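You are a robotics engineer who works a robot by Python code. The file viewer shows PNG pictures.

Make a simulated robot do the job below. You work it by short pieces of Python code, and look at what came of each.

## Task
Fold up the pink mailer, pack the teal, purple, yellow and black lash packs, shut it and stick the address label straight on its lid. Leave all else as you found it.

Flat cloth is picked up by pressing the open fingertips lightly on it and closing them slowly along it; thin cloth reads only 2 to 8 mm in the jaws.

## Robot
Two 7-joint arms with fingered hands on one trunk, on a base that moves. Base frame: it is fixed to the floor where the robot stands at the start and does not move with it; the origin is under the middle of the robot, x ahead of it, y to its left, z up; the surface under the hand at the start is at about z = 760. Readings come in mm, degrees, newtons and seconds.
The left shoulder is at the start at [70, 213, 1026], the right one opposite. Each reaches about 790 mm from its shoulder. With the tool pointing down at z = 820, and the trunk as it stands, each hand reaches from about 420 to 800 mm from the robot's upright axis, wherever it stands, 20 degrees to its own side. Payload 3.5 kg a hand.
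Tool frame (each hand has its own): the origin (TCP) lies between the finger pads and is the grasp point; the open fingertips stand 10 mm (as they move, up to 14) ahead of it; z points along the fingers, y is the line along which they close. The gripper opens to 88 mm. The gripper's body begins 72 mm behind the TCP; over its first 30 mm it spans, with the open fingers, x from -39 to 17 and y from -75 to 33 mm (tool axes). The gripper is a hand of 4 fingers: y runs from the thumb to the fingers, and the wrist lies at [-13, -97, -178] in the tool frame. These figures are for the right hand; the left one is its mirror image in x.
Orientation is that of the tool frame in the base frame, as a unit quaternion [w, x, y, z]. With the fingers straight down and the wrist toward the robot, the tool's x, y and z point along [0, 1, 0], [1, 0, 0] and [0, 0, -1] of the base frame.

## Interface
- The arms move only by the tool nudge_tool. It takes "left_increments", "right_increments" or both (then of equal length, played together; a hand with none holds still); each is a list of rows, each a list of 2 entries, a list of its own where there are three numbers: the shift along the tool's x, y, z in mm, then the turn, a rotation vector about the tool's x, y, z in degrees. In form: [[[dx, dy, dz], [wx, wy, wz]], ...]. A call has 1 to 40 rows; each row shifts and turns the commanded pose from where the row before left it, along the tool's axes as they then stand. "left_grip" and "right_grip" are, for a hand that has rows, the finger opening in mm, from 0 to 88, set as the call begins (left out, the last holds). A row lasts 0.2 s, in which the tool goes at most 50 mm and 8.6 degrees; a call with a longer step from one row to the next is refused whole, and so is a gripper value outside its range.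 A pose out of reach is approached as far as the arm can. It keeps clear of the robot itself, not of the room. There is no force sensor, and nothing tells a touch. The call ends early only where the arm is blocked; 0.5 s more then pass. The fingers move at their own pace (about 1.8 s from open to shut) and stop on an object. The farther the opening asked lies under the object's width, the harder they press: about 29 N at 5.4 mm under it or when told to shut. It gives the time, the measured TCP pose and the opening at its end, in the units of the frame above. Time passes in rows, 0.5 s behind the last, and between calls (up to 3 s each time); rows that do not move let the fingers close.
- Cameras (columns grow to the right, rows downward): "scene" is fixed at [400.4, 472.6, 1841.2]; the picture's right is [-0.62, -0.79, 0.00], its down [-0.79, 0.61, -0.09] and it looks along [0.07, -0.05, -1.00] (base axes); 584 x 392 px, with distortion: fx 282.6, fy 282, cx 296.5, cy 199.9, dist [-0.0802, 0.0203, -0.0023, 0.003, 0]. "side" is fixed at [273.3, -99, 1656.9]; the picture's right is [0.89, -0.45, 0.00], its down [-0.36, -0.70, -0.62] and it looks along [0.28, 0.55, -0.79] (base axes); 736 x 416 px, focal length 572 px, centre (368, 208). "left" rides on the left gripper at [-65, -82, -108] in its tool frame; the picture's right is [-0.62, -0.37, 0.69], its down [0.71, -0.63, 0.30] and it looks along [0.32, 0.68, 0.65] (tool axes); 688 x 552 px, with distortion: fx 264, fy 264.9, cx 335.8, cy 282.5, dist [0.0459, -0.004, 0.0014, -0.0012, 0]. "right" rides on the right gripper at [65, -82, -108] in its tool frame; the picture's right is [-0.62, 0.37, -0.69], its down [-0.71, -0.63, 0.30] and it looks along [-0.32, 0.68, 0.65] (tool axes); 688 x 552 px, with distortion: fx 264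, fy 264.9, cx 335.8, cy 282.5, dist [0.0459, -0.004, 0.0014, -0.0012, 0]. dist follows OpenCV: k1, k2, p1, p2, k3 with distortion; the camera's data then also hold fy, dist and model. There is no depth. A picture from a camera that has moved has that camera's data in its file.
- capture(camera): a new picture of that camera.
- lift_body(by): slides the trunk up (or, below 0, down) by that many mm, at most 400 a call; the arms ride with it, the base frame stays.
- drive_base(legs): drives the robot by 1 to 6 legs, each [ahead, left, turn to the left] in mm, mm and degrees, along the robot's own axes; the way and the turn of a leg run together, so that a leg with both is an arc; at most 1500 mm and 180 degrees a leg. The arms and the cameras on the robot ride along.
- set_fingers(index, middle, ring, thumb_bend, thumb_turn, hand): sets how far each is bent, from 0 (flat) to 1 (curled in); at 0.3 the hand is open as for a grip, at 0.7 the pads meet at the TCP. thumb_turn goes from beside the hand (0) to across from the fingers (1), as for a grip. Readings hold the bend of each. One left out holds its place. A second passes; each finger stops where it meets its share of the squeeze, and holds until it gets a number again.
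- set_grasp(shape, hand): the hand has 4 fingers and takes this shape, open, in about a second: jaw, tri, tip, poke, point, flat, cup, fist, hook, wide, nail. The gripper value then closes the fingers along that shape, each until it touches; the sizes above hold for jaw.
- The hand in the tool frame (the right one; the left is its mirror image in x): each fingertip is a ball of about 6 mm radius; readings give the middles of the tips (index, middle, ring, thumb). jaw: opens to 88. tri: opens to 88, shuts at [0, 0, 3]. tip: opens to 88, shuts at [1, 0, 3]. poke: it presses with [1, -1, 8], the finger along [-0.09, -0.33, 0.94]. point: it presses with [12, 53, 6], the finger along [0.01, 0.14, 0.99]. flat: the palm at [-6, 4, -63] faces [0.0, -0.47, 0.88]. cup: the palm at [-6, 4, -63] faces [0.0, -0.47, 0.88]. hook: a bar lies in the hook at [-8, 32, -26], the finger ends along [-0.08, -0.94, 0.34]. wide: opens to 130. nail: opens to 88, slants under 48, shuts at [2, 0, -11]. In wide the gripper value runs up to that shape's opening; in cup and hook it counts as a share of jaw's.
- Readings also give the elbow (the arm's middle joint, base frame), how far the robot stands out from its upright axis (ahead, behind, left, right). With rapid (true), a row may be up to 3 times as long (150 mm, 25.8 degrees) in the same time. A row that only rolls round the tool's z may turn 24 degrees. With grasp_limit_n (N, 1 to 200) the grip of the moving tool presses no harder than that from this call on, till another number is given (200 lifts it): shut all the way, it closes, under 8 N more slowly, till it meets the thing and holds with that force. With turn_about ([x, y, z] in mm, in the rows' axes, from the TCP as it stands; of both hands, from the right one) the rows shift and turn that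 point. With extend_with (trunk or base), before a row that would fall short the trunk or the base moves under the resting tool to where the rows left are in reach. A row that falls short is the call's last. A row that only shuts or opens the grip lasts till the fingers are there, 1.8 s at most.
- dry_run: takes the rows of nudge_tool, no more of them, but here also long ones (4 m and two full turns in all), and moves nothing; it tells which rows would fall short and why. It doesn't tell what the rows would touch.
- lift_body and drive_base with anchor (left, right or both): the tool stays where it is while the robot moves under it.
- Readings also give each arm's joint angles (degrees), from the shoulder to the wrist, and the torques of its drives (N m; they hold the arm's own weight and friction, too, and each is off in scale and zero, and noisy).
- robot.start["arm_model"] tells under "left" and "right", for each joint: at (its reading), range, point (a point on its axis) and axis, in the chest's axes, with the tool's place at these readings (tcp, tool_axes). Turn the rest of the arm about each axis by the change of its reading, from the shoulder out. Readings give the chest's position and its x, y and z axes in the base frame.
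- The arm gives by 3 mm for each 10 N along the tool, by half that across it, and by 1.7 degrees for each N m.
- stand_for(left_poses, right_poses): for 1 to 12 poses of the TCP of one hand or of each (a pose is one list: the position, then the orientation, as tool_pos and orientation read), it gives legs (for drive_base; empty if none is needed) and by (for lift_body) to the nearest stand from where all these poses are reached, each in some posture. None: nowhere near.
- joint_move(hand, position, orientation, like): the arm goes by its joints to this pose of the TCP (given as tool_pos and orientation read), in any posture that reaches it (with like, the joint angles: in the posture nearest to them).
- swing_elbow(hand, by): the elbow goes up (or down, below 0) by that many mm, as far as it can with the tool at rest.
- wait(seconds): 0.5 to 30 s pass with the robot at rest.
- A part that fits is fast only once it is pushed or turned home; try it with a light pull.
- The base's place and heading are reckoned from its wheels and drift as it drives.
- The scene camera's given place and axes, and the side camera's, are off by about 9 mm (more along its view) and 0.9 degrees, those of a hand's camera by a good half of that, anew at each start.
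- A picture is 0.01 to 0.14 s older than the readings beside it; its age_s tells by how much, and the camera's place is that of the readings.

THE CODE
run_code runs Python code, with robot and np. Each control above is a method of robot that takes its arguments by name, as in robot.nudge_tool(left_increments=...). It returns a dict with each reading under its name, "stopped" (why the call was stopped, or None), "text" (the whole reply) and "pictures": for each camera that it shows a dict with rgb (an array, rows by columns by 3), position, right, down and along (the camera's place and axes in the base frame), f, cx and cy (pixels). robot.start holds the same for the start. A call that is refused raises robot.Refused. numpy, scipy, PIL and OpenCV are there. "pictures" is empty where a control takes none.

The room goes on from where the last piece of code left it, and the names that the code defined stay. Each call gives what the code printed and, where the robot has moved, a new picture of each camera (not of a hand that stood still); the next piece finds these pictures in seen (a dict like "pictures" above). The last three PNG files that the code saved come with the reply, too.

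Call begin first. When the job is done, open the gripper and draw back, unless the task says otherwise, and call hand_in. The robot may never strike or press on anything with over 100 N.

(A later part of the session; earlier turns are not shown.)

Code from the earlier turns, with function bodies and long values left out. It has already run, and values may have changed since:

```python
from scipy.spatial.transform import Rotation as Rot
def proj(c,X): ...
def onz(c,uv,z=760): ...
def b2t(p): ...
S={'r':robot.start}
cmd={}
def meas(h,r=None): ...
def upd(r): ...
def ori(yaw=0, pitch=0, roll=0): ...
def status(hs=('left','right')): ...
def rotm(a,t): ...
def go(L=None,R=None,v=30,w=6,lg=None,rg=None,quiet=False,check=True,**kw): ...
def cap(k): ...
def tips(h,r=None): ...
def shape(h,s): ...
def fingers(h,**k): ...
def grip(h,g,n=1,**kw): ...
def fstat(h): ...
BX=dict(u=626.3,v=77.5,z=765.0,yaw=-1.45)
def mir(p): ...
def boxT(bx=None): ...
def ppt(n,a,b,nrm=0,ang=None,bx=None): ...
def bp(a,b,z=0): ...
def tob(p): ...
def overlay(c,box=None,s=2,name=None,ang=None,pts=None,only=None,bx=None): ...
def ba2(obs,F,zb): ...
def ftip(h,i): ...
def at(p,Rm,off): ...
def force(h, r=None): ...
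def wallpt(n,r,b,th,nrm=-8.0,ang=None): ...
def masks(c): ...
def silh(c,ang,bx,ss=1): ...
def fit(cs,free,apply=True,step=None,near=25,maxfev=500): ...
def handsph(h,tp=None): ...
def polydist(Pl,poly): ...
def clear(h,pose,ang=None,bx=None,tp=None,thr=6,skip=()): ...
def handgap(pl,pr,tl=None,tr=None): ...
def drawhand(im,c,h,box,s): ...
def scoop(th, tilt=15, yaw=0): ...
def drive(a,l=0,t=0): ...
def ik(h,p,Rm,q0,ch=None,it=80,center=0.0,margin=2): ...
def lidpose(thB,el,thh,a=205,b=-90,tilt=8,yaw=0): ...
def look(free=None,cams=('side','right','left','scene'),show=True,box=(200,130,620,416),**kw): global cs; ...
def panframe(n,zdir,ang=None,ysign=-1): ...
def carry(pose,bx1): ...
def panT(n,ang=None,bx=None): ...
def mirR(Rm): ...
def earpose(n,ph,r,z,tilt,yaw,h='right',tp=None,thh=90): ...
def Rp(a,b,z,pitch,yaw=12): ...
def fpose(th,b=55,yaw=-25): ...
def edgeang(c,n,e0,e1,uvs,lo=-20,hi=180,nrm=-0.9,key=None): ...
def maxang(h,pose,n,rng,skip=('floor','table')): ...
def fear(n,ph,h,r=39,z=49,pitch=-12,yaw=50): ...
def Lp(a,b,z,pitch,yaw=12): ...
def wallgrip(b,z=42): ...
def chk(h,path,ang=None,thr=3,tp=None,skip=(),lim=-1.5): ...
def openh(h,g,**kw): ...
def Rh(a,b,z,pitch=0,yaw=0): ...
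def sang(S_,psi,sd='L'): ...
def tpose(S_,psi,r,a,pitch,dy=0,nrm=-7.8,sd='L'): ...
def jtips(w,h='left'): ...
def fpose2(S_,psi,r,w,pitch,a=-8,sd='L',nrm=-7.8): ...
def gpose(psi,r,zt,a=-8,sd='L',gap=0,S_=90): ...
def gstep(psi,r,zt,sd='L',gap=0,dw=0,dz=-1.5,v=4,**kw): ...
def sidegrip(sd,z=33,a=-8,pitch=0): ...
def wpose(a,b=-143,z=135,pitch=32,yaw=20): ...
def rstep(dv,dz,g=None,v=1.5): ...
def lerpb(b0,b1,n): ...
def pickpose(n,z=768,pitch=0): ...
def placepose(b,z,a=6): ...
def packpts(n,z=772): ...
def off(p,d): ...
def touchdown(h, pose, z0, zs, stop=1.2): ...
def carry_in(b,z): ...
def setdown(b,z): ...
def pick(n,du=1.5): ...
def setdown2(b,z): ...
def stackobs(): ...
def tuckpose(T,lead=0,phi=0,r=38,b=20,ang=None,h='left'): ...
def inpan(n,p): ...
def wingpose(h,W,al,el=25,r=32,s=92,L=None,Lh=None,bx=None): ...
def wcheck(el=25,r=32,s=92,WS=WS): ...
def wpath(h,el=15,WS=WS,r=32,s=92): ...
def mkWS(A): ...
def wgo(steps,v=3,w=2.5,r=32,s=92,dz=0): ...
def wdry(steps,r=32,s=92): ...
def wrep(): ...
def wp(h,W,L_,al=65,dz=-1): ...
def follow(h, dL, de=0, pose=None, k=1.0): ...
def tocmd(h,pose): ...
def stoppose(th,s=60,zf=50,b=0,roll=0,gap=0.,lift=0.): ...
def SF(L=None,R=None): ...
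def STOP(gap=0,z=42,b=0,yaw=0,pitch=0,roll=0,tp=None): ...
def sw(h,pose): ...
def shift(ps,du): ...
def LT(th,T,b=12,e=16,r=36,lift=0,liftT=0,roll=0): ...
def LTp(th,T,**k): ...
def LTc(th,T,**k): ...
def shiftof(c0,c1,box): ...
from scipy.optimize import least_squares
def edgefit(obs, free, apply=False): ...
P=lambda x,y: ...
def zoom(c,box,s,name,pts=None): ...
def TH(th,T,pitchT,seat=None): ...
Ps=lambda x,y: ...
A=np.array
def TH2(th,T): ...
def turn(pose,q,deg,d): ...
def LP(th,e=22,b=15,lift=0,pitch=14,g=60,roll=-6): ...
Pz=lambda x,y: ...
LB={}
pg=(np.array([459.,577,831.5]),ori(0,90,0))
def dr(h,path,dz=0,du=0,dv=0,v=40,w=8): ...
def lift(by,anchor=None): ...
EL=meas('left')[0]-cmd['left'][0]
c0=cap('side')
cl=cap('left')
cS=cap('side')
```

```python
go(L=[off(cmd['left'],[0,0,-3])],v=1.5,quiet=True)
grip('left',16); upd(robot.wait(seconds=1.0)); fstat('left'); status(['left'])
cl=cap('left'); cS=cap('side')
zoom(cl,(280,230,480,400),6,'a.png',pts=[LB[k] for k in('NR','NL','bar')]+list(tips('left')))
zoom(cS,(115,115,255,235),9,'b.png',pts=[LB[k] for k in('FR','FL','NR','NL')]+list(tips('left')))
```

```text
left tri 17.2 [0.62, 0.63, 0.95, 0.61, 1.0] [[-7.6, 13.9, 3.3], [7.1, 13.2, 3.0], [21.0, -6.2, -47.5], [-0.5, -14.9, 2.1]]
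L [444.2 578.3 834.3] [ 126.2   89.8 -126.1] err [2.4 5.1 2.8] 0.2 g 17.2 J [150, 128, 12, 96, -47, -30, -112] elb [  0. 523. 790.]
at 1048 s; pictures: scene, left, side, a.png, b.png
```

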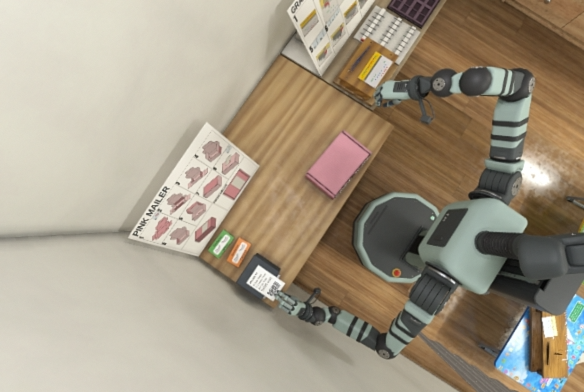

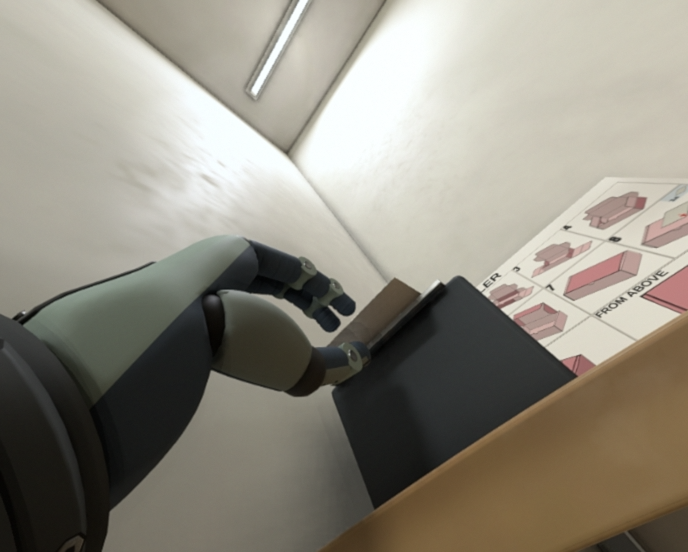

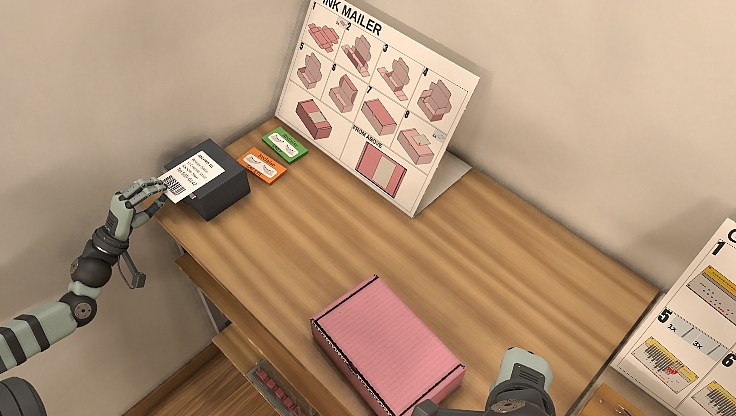

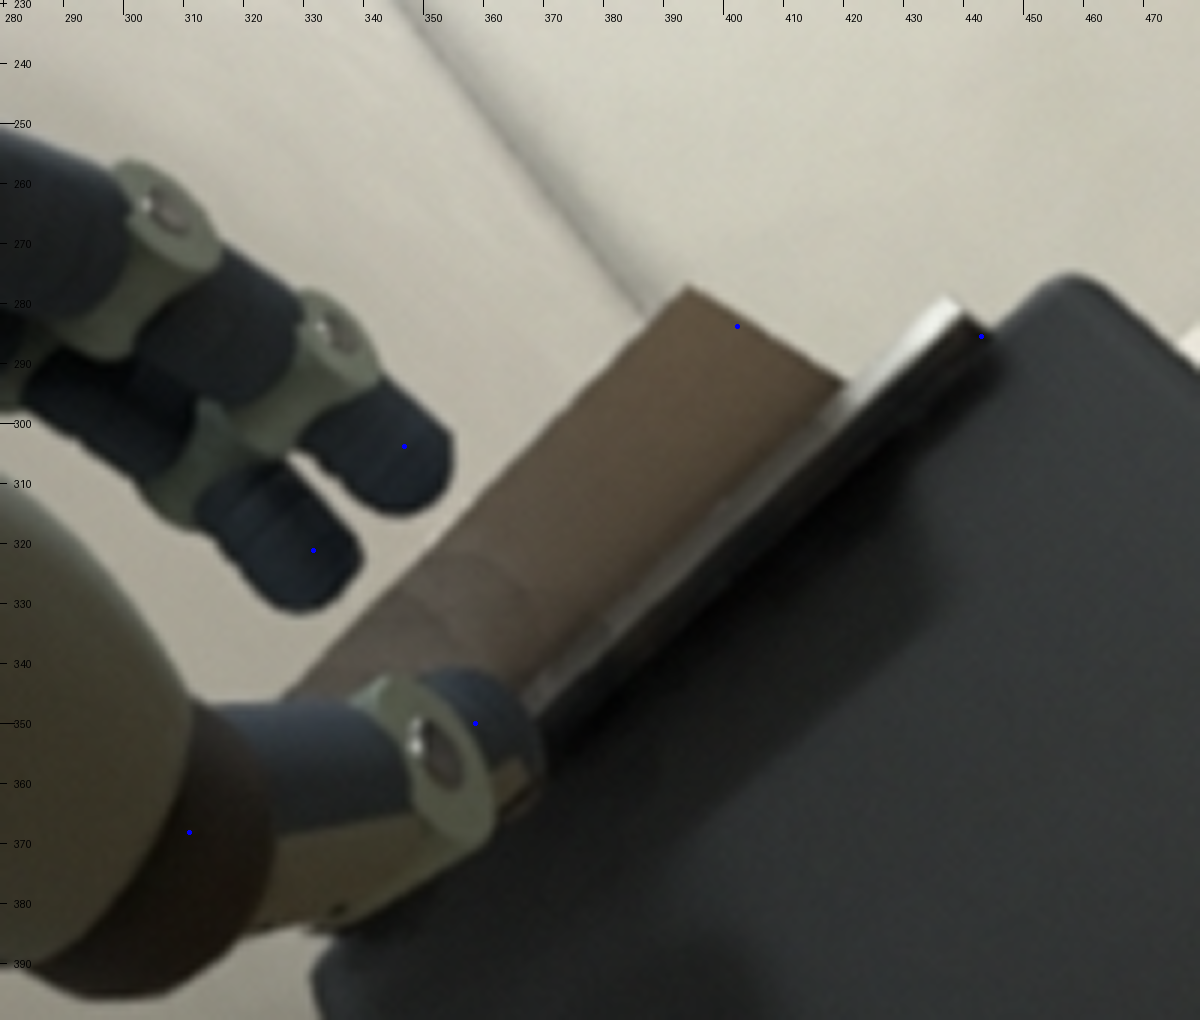

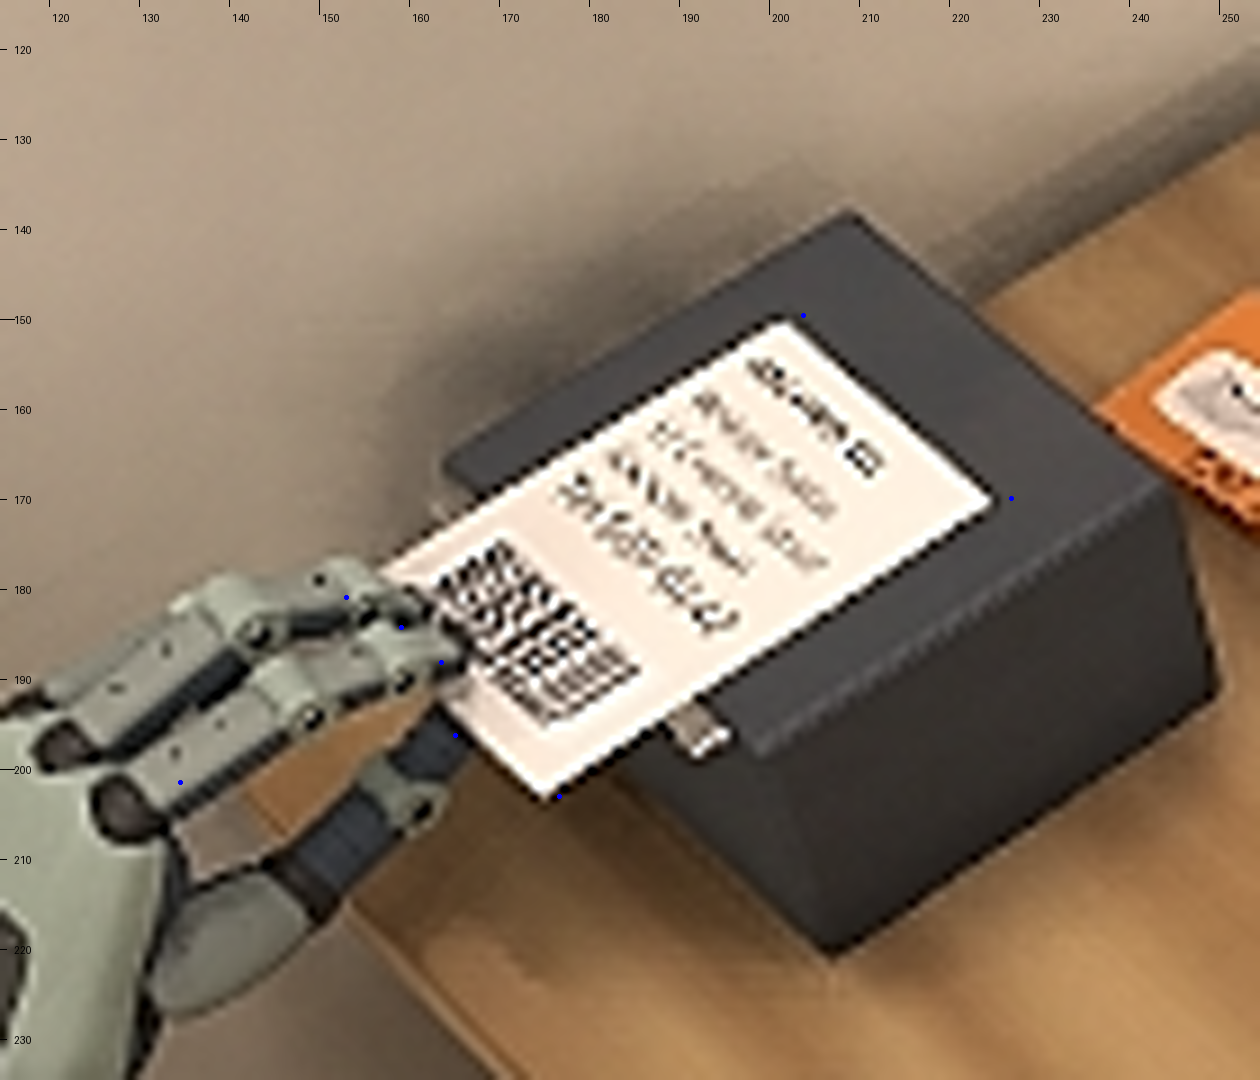

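```python
go(L=[off(cmd['left'],[14.5,-0.7,0.3])],v=4)
grip('left',0,1,grasp_limit_n=12); upd(robot.wait(seconds=1.5)); fstat('left')
go(L=[off(cmd['left'],[-2,0,5]),off(cmd['left'],[-6,0,14])],v=1.5); fstat('left')
cl=cap('left'); cS=cap('side'); cT=cap('scene')
zoom(cl,(280,230,480,400),6,'a.png',pts=list(tips('left')))
zoom(cS,(115,115,255,235),9,'b.png',pts=[LB[k] for k in('FR','FL','NR','NL')]+list(tips('left')))
zoom(cT,(215,235,305,315),12,'c.png')
```

```text
L [457.  577.4 835.4] [ 99.5  89.8 -99.7] err [0.7 4.9 3.6] 0.2 g 17.2 J [154, 127, 10, 94, -46, -30, -112] elb [ 12. 523. 787.]
left tri 0.2 [0.7, 0.71, 1.0, 0.7, 1.0] [[-7.6, 2.8, 3.9], [8.3, 2.8, 2.4], [21.6, -4.4, -54.9], [0.0, -5.7, 1.9]]
L [451.8 576.7 848.9] [ 126.2   89.7 -126.1] err [1.6 4.2 3.1] 0.3 g 0.2 J [151, 126, 12, 97, -46, -28, -112] elb [  6. 526. 797.]
left tri 0.2 [0.71, 0.71, 1.0, 0.7, 1.0] [[-7.3, 0.9, 3.6], [8.1, 3.8, 3.2], [21.6, -4.4, -54.9], [1.0, -5.7, 2.2]]
at 1055 s; pictures: scene, left, side, a.png, b.png, c.png
```

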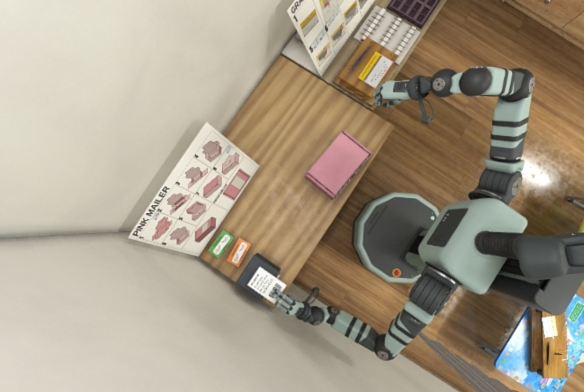

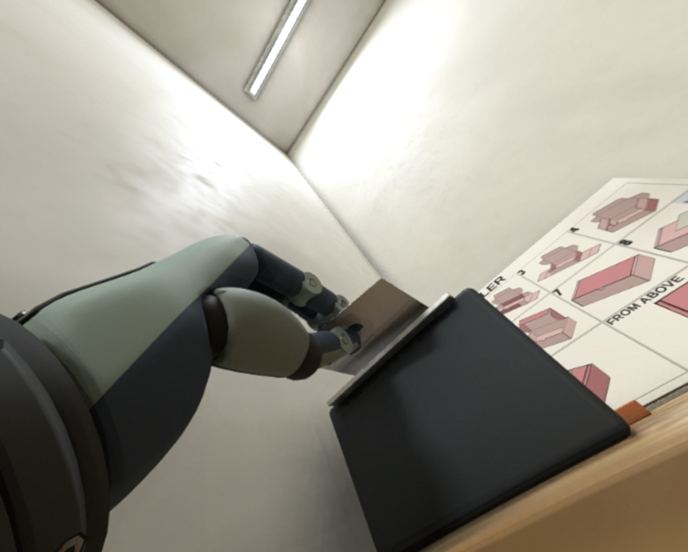

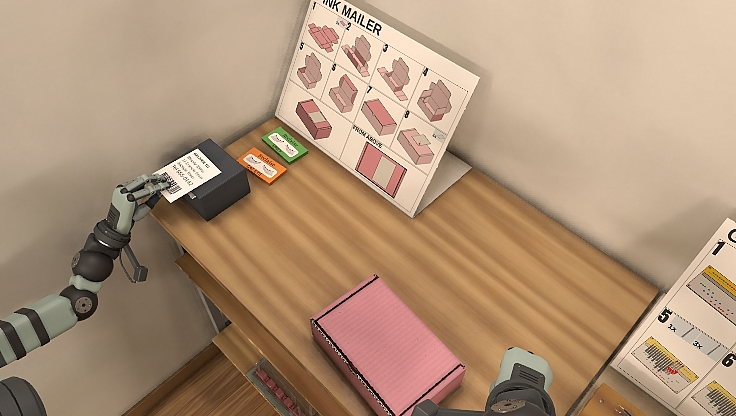

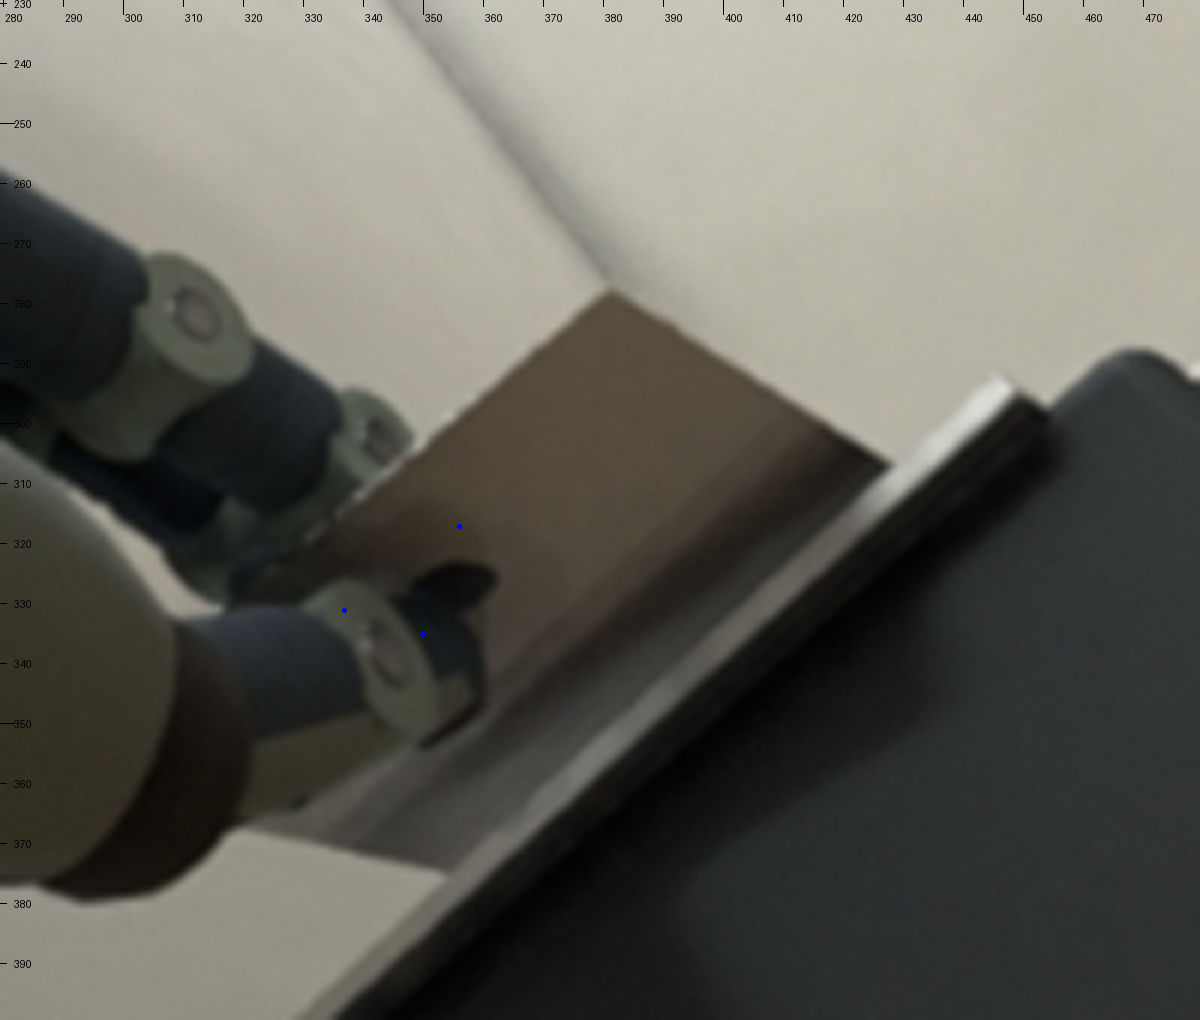

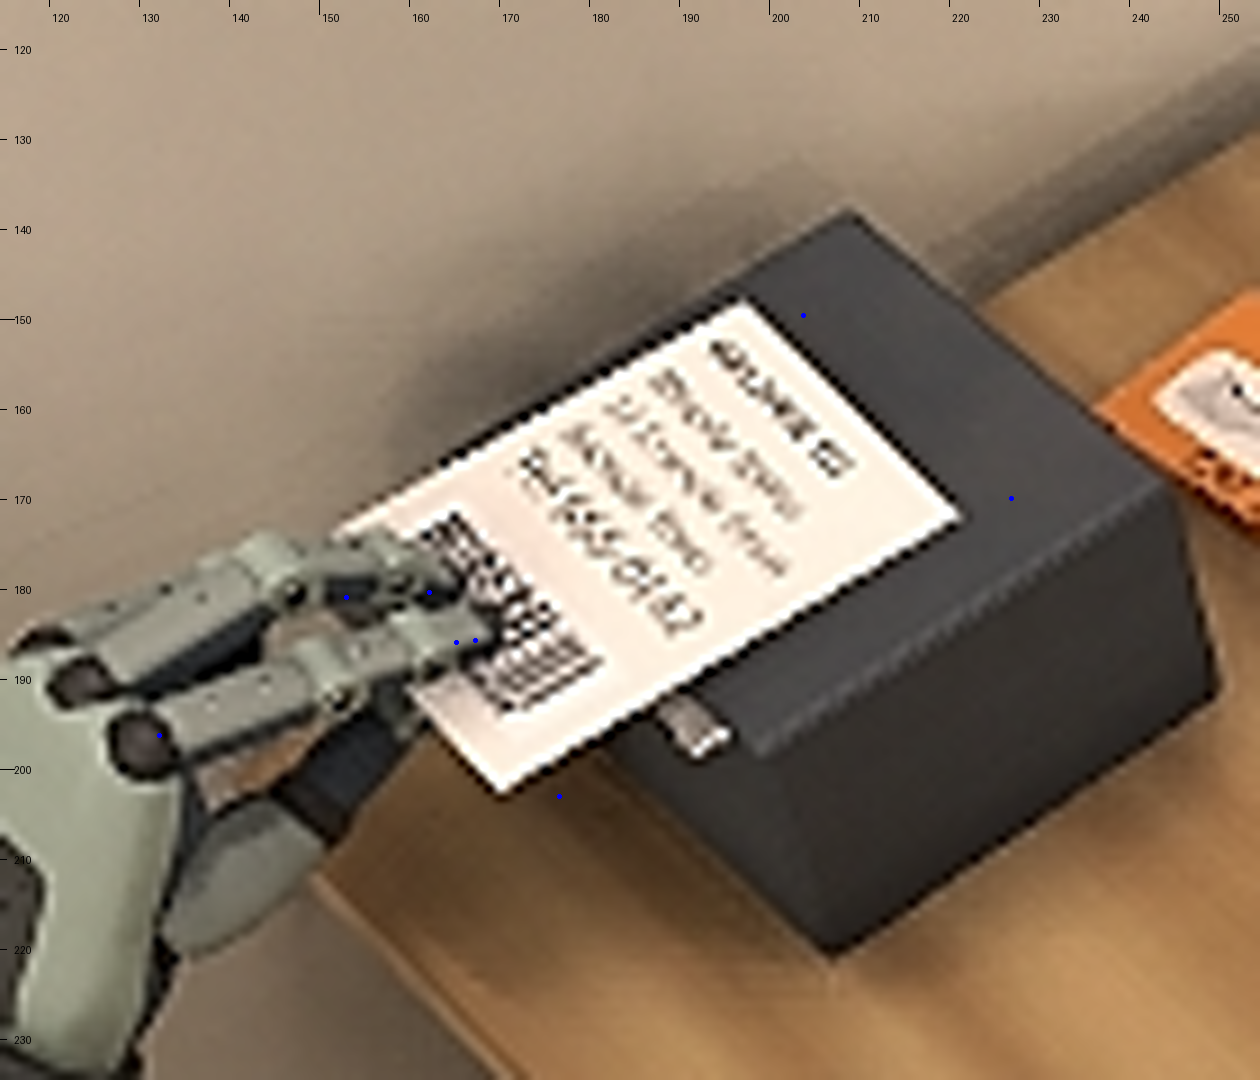

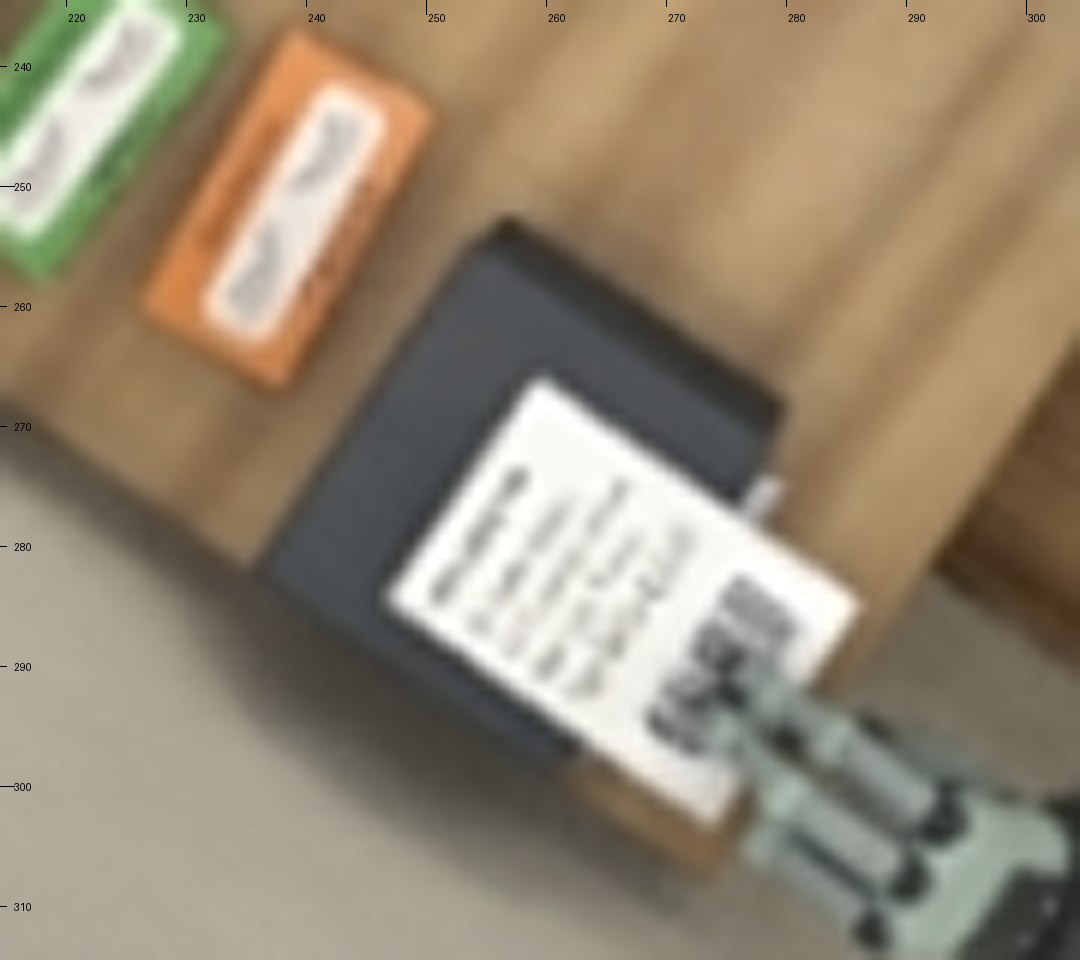

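```python
go(L=[off(cmd['left'],[0,0,35])],v=2.5); upd(robot.wait(seconds=1)); fstat('left')
cl=cap('left'); cS=cap('side'); cT=cap('scene')
zoom(cl,(290,240,490,410),6,'a.png',pts=list(tips('left')))
zoom(cS,(115,105,255,225),9,'b.png',pts=list(tips('left')))
zoom(cT,(215,235,305,315),12,'c.png')
```

```text
L [450.9 576.6 883.5] [ 99.6  89.8 -99.6] err [0.6 4.1 2.7] 0.2 g 0.2 J [146, 123, 19, 102, -45, -23, -111] elb [ -0. 539. 816.]
left tri 0.2 [0.71, 0.71, 1.0, 0.7, 1.0] [[-7.4, 1.7, 3.1], [8.1, 3.8, 3.2], [21.6, -4.4, -54.9], [1.0, -5.7, 2.2]]
at 1059 s; pictures: scene, left, side, a.png, b.png, c.png
```

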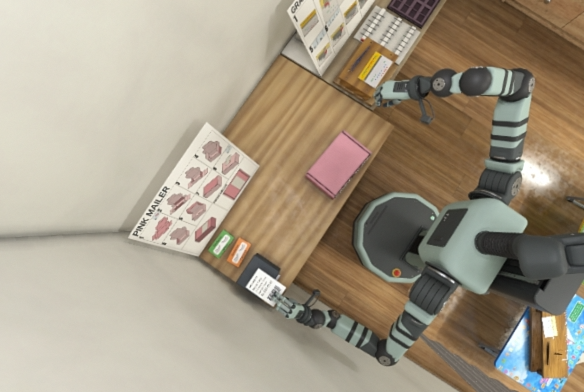

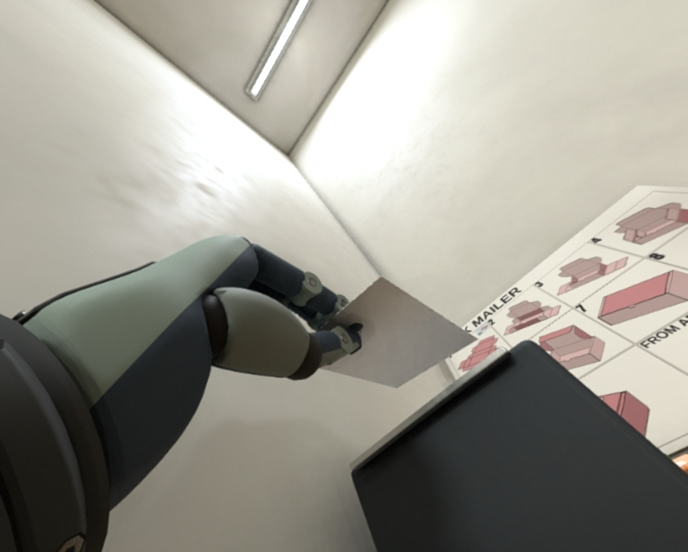

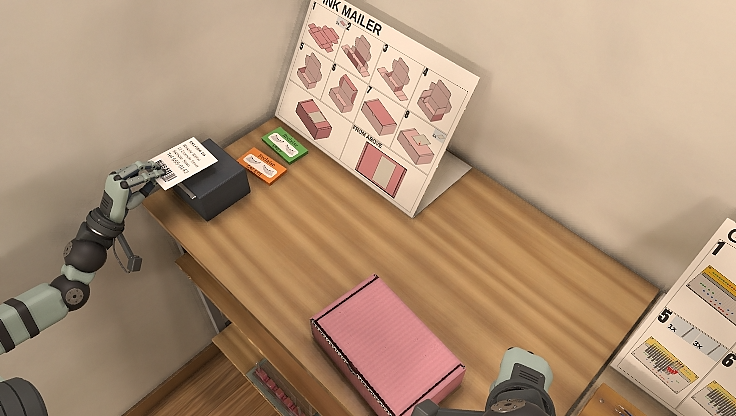

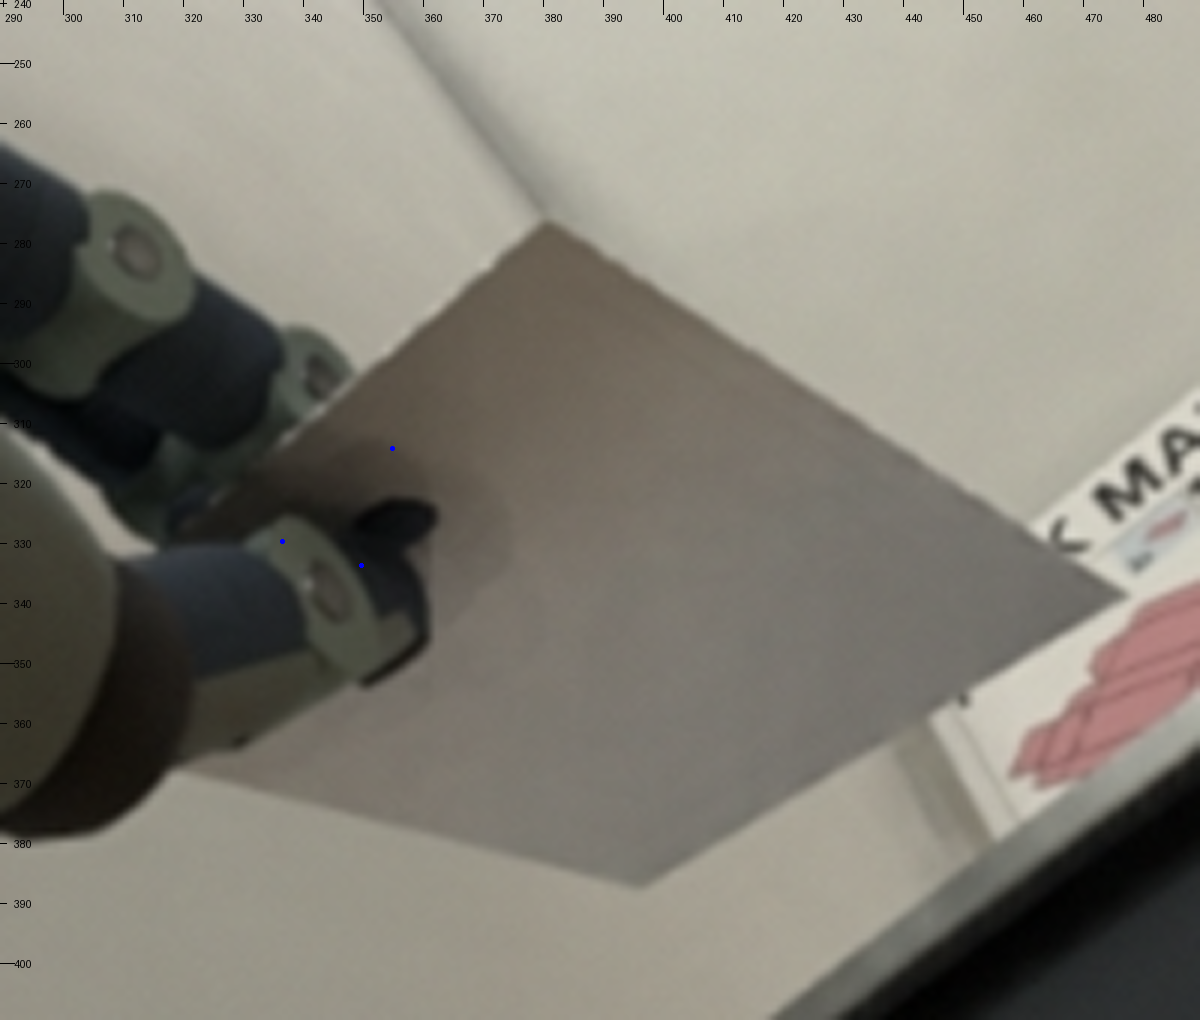

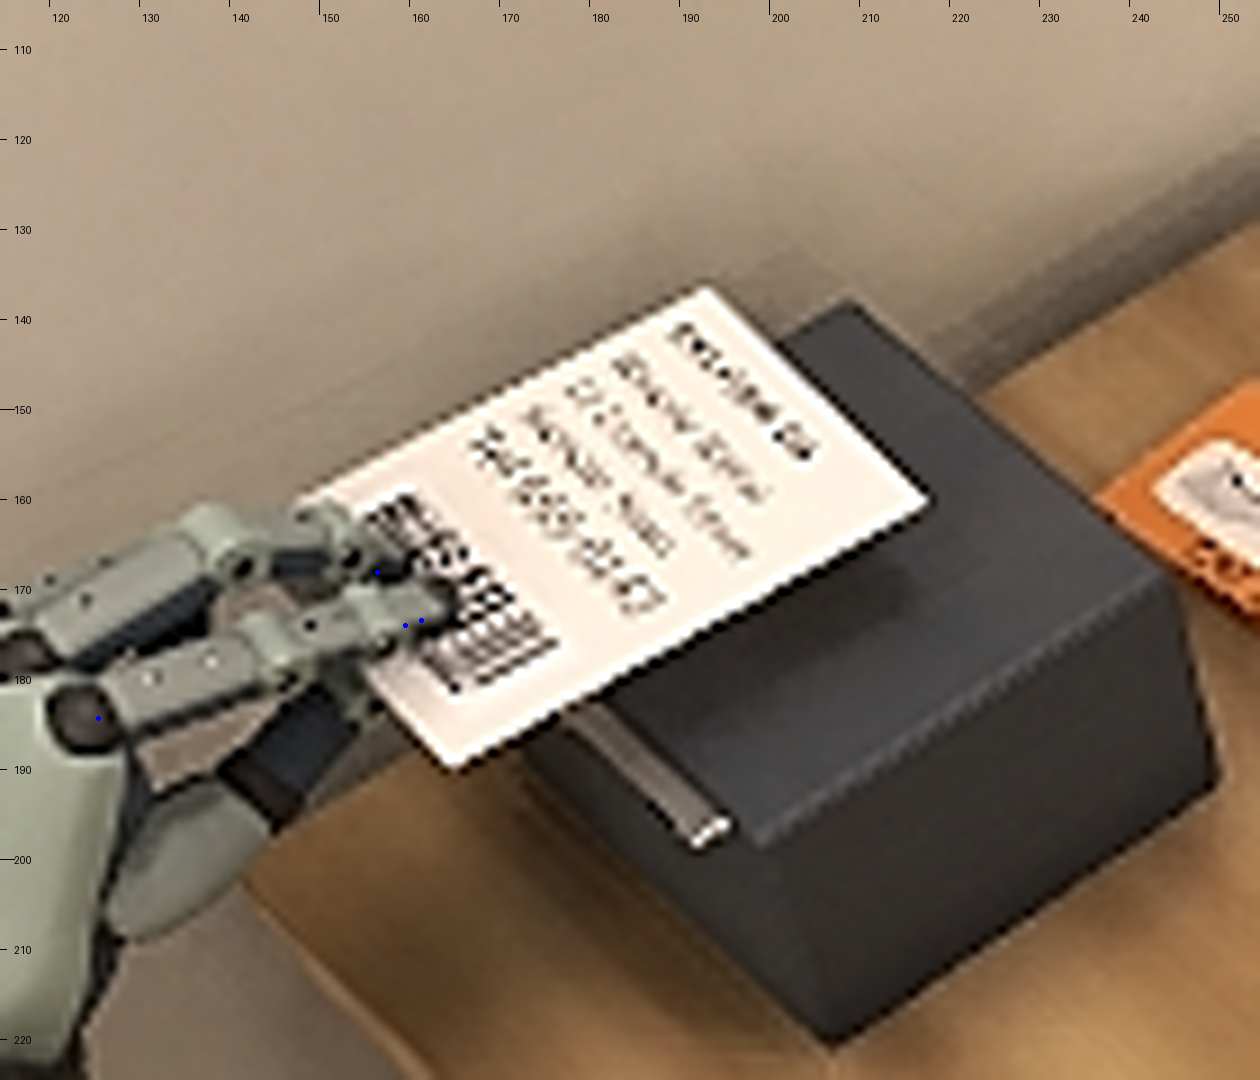

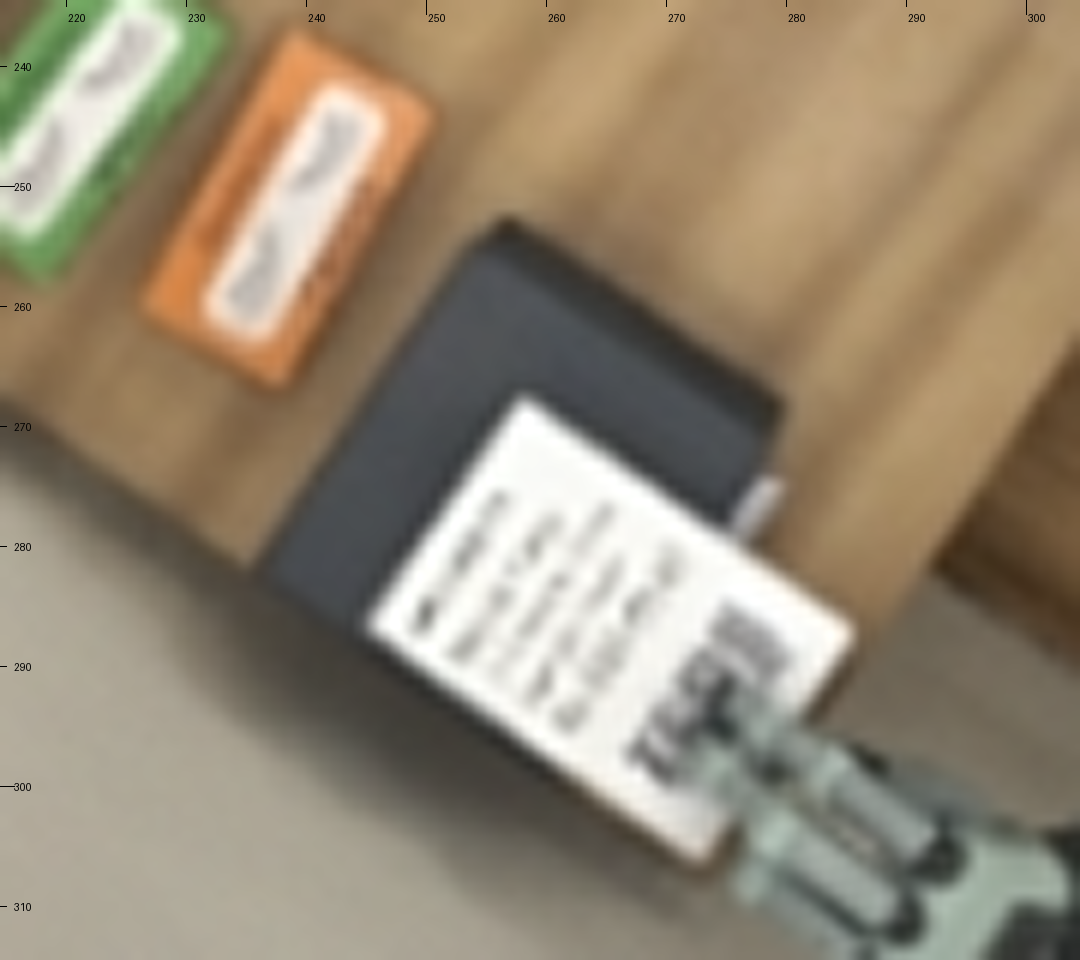

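```python
LC=dict(FR=np.array([57.,-38,0]),FL=np.array([57.,38,0]),NR=np.array([-57.,-38,0]),NL=np.array([-57.,38,0]))
def labR(x): return Rot.from_euler('ZYX',x[3:6],degrees=True).as_matrix()
def labfit(obs,x0,fix=None):
    def res(x):
        Rm=labR(x); o=[]
        for c,k,uv,w in obs:
            if isinstance(k,str): o+=list(w*(proj(c,x[:3]+Rm@LC[k])-uv))
            else:
                E=proj(c,np.linspace(x[:3]+Rm@LC[k[0]],x[:3]+Rm@LC[k[1]],40)); i=np.nanargmin(np.linalg.norm(E[:-1]-uv,axis=1)); t=E[i+1]-E[i]; t/=np.linalg.norm(t); o.append(w*(t[0]*(uv[1]-E[i][1])-t[1]*(uv[0]-E[i][0])))
        if fix:
            for i,v_ in fix.items(): o.append(10*(x[i]-v_))
        return np.array(o)
    s=least_squares(res,x0,diff_step=1e-4,x_scale=1.0); print(s.x.round(1),res(s.x).round(1)); return s.x
oL=[(cl,'NR',A((380.8,276.2)),1),(cl,'FR',A((477.5,338.6)),1),(cl,'FL',A((396.2,387.7)),1),(cl,('NL','FL'),A((319,367.5)),1),(cl,('NL','NR'),A((335,314.5)),1)]
oS=[(cS,'FL',A((192.8,136.2)),1),(cS,'FR',A((217.6,160.2)),1),(cS,'NR',A((165,190.2)),1)]
oT=[(cT,'FR',A((258.2,267.3)),1),(cT,'FL',A((244.8,286.6)),1),(cT,'NR',A((285.8,287.2)),1),(cT,'NL',A((273,306.5)),1)]
x0=np.array([495,577,877,0.5,8,5.])
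xl=labfit(oL,x0); xa=labfit(oL+oS+oT,x0); xs=labfit(oS+oT,x0)
m=meas('left')
for x in (xl,xa,xs): print('in tool',((x[:3]-m[0])@m[1]).round(1),'pinch in label',((tips('left')[[0,1,3]].mean(0)-x[:3])@labR(x)).round(1))
```

```text
[493.9 578.6 877.1   1.2   5.    8. ] [-0.1 -0.3  0.   0.2 -0.  -0.2 -0.1 -0.3]
[494.6 578.6 877.3   1.2   5.1   7.8] [ 0.2 -0.4  0.2  0.   0.5 -0.2  0.2 -0.6 -0.4  0.1 -0.8 -0.1 -0.9 -0.3
 -0.5  1.2  0.   0.9 -0.4  0.5 -0.3  0.7]
[494.9 575.4 879.3   1.1   4.9   8.2] [ 0.4 -0.1  0.1  0.  -0.1  0.  -0.2  0.5  0.3  0.2  0.1 -0.2  0.1  0. ]
in tool [ 2.  -6.5 43.1] pinch in label [-40.7  -0.1   2.9]
in tool [ 2.  -6.3 43.8] pinch in label [-41.4  -0.2   2.5]
in tool [-1.2 -4.3 44.1] pinch in label [-41.4   2.7   0.2]
at 1059 s; pictures: none, as the robot has not moved
```

```python
m=meas('left'); LH=(((xa[:3]-m[0])@m[1]), m[1].T@labR(xa))
ZL=828.0   # lid top
def labpose(a=2.5,b=-20,tilt=14,h=0,yaw=0,roll=0):
    # far edge stays at its final place, h above the lid
    Rl=Rot.from_euler('ZYX',[BX['yaw']+yaw,tilt,roll],degrees=True).as_matrix(); far=bp(a+57,b,0); far[2]=ZL+h
    return far-Rl@[57,0,0],Rl
def handfor(lp):
    Rm=lp[1]@LH[1].T; return lp[0]-Rm@LH[0],Rm
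look(['u','v','yaw'],cams=('side','right','scene'),show=False)
ph=handfor(labpose()); print(ph[0].round(1),clear('left',ph,thr=15))
for dz,du,dv in ((0,0,0),(-100,0,0),(0,-50,0),(0,0,-100),(0,-40,-150),(0,-40,-250),(50,-40,-250)):
    path=[(np.array([470,480,890.]),cmd['left'][1]),off(ph,[-10,120,35]),off(ph,[0,0,35]),ph,off(ph,[-50,0,-5])]
    print((dz,du,dv),dr('left',path,dz,du,dv))
print(onz(cT,A((497.,365)),760).round(),onz(cT,A((525.,300)),760).round())
```

```text
fit {'u': 525.3, 'v': 74.6, 'yaw': -5.9}
[485.2  57.9 854.8] {'thumb/F': 8, 'thumb/L': 6, 'thumb/T': 8}
(0, 0, 0) (18, 'left hand would fall short: row 8, 9, 10, 11, 12, 13, 14, 15 (row 8: joint 1, 2 at its end (1 is at the shoulder); short by 16.0 mm and 1.0 degrees; another posture of the arm reaches the last pose; with extend_with the robot looks for a place from which the r')
(-100, 0, 0) (19, 'left hand would fall short: row 9, 10, 11, 12, 13, 14, 15, 16, 18, 19 (row 9: joint 4, 5 at its end (1 is at the shoulder); short by 25.0 mm and 1.0 degrees; another posture of the arm reaches the last pose; with extend_with the robot looks for a place from wh')
(0, -50, 0) (18, 'left hand would fall short: row 4, 5, 6, 7, 8, 9, 10, 11, 12, 13, 14, 15 (row 4: joint 1 at its end (1 is at the shoulder); short by 40.0 mm and 2.0 degrees; another posture of the arm reaches the last pose; with extend_with the robot looks for a place from wh')
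(0, 0, -100) (16, 'left hand would fall short: row 9, 10, 11, 12, 13 (row 9: joint 1, 2 at its end (1 is at the shoulder); short by 28.0 mm and 1.0 degrees; the last pose is in reach with the trunk moved by 100.0 mm; with extend_with the robot looks for a place from which the ro')
(0, -40, -150) (18, 'left hand would fall short: row 3, 10, 11, 12, 13, 14, 15 (row 3: joint 1 at its end (1 is at the shoulder); short by 6.0 mm and 0.0 degrees; another posture of the arm reaches the last pose; with extend_with the robot looks for a place from which the rows are')
(0, -40, -250) (20, 'left hand would fall short: row 4, 5, 15, 16, 17 (row 4: joint 1 at its end (1 is at the shoulder); short by 32.0 mm and 0.0 degrees; another posture of the arm reaches the last pose; with extend_with the robot looks for a place from which the rows are in reac')
(50, -40, -250) (20, 'left hand would fall short: row 3, 4, 5, 15, 16, 17 (row 3: joint 1 at its end (1 is at the shoulder); short by 11.0 mm and 0.0 degrees; another posture of the arm reaches the last pose; with extend_with the robot looks for a place from which the rows are in r')
[-413.  363.  760.] [-372.   94.  760.]
at 1059 s; pictures: scene, side
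```

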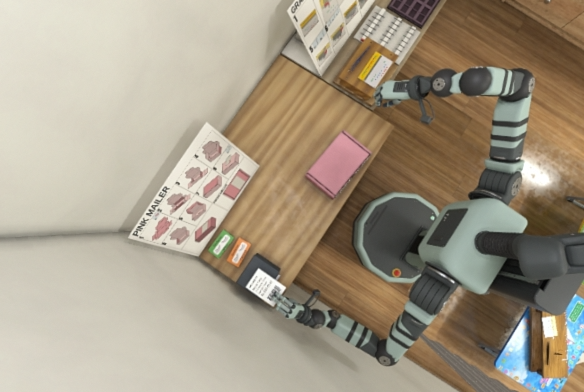

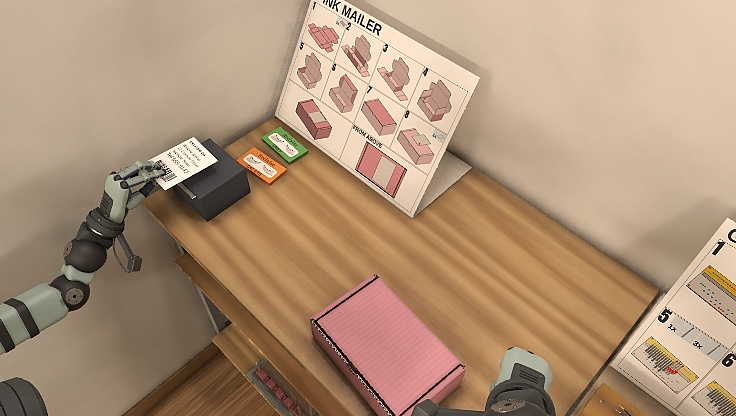

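```python
def rel(p,du,dv,dth,dz=0):
    c=b2t([*S['r']['robot x, y, heading'][:2],0]); D=rotm(np.array([0,0,1.]),np.radians(-dth))
    return (c+D@(p[0]-c-[du,dv,0])-[0,0,dz],D@p[1])
def dr2(h,path,st):
    return dr(h,[rel(p,*st) for p in path])
def RP(a=50,b=-20,z=ZL,yaw=60,pitch=5,g=5,lift=0):
    p=bp(a,b,0); p[2]=z+6+lift; return at(p,ori(BX['yaw']+yaw,pitch),np.array([-2.,8.5,3.4]))
pr=RP(); print(clear('right',pr,thr=25),handgap(ph,pr))
Lpath=[off(ph,[0,0,30]),ph,off(ph,[-50,0,-5])]; Rpath=[off(pr,[0,-30,90]),pr]
for st in ((0,-150,0,0),(0,-200,0,0),(0,-250,0,0),(0,-300,0,0),(0,-200,0,80),(0,-250,0,80),(30,-250,0,80),(0,-250,15,0),(0,-250,15,80),(30,-300,20,50),(0,-150,0,130)):
    a=dr2('left',Lpath,st); b=dr2('right',Rpath,st); print(st,'L',a[0],a[1][:150],'| R',b[0],b[1][:110])
```

```text
{'index/B': 20, 'indextip/B': 19, 'middle/B': 11, 'middletip/B': 7, 'ring/B': 11, 'ringtip/B': 4, 'thumbtip/B': 23, 'index/L': 9, 'indextip/L': 1, 'middle/L': 8, 'middletip/L': 0, 'ring/L': 11, 'ringtip/L': 4, 'thumb/L': 10, 'thumbtip/L': 0} (52, 'palm', 'cam')
(0, -150, 0, 0) L 13 left hand would fall short: row 8, 9, 10 (row 8: joint 1, 2 at its end (1 is at the shoulder); short by 24.0 mm and 1.0 degrees; the last pose is in r | R 11 every row is in reach
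(0, -200, 0, 0) L 11 left hand would fall short: row 7, 8 (row 7: joint 1, 2 at its end (1 is at the shoulder); short by 15.0 mm and 1.0 degrees; another posture of the ar | R 12 every row is in reach
(0, -250, 0, 0) L 10 left hand would fall short: row 7 (row 7: joint 1, 2 at its end (1 is at the shoulder); short by 10.0 mm and 0.0 degrees; another posture of the arm r | R 13 right hand would fall short: row 13 (row 13: the arm would meet the robot's body; short by 31.0 mm and 0.0 deg
(0, -300, 0, 0) L 9 every row is in reach | R 15 right hand would fall short: row 11, 12, 15 (row 11: the arm would meet the robot's body; short by 17.0 mm and
(0, -200, 0, 80) L 12 left hand would fall short: row 9 (row 9: joint 1, 2 at its end (1 is at the shoulder); short by 29.0 mm and 1.0 degrees; another posture of the arm r | R 13 every row is in reach
(0, -250, 0, 80) L 10 every row is in reach | R 14 every row is in reach
(30, -250, 0, 80) L 10 every row is in reach | R 14 every row is in reach
(0, -250, 15, 0) L 14 left hand would fall short: row 7, 8, 9, 10, 11 (row 7: joint 1, 2 at its end (1 is at the shoulder); short by 13.0 mm and 1.0 degrees; another postur | R 10 every row is in reach
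(0, -250, 15, 80) L 14 left hand would fall short: row 8, 9, 10, 11 (row 8: joint 1, 2 at its end (1 is at the shoulder); short by 24.0 mm and 1.0 degrees; another posture o | R 11 every row is in reach
(30, -300, 20, 50) L 13 left hand would fall short: row 7, 8, 9, 10 (row 7: joint 1, 2 at its end (1 is at the shoulder); short by 7.0 mm and 0.0 degrees; another posture of  | R 10 every row is in reach
(0, -150, 0, 130) L 13 left hand would fall short: row 9, 10, 11 (row 9: joint 1, 2 at its end (1 is at the shoulder); short by 39.0 mm and 1.0 degrees; another posture of t | R 12 every row is in reach
at 1059 s; pictures: scene, side
```

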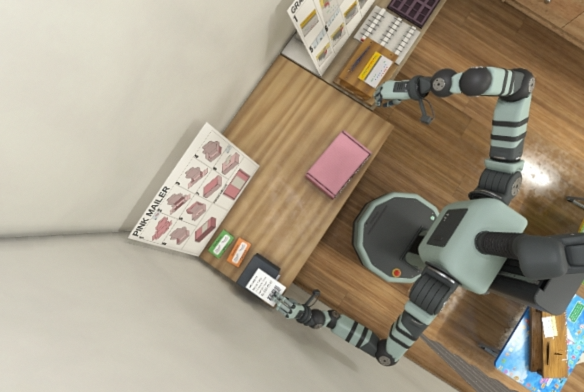

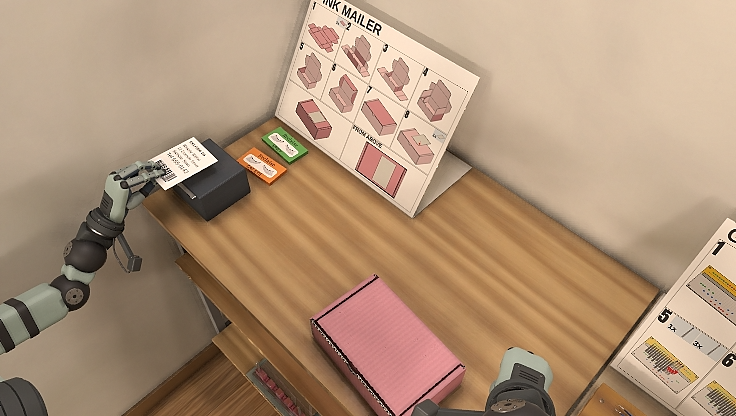

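```python
cl0=cap('left')
lift(80)
drive(25,-260,0)
cl=cap('left'); print('label in hand shift',shiftof(cl0,cl,(365,268,400,292)),shiftof(cl0,cl,(380,370,415,395)))
look(['u','v','yaw'],cams=('side','scene'),show=False)
zoom(cl,(290,240,490,410),6,'a.png',pts=[meas('left')[0]+meas('left')[1]@(LH[0]+LH[1]@LC[k]) for k in LC])
print(dr('left',[off(ph,[0,0,30]),ph,off(ph,[-50,0,-5])]),dr('right',[off(pr,[0,-30,90]),pr]))
```

```text
None chest [-27.2, 67.8, 1034.7]
L [450.6 576.7 963.6] [ 107.7   89.7 -107.8] err [0.5 4.1 2.7] 0.3 g 0.2 J [146, 123, 19, 102, -44, -23, -111] elb [ -1. 539. 897.]
R [ 520.2 -120.9 1068. ] [19.3  4.2  0.6] err [ 2.4 -0.7 -2.2] 1.0 g 6.7 J [128, 45, 92, 93, 82, -8, -55] elb [ 244. -328. 1179.]
['stands out: [574.0, 265.0, 564.0, 466.0]']
base [  18.5 -185.9    0. ] 17.8 chest z 1035.5
L [476.4 316.9 963.9] [ 99.6  89.8 -99.6] err [0.5 4.1 2.7] 0.3 g 0.2 J [146, 123, 19, 102, -44, -23, -111] elb [ 20. 279. 893.]
R [ 546.5 -380.2 1069. ] [19.2  4.3  0.6] err [ 2.4 -0.7 -2.2] 1.0 g 6.7 J [128, 45, 92, 93, 82, -8, -55] elb [ 266. -586. 1180.]
label in hand shift [ 0.66 -0.16] [ 0.69 -1.38]
fit {'u': 525.8, 'v': 75.3, 'yaw': -5.5}
(10, 'every row is in reach') (14, 'every row is in reach')
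at 1063 s; pictures: scene, right, left, side, a.png
```

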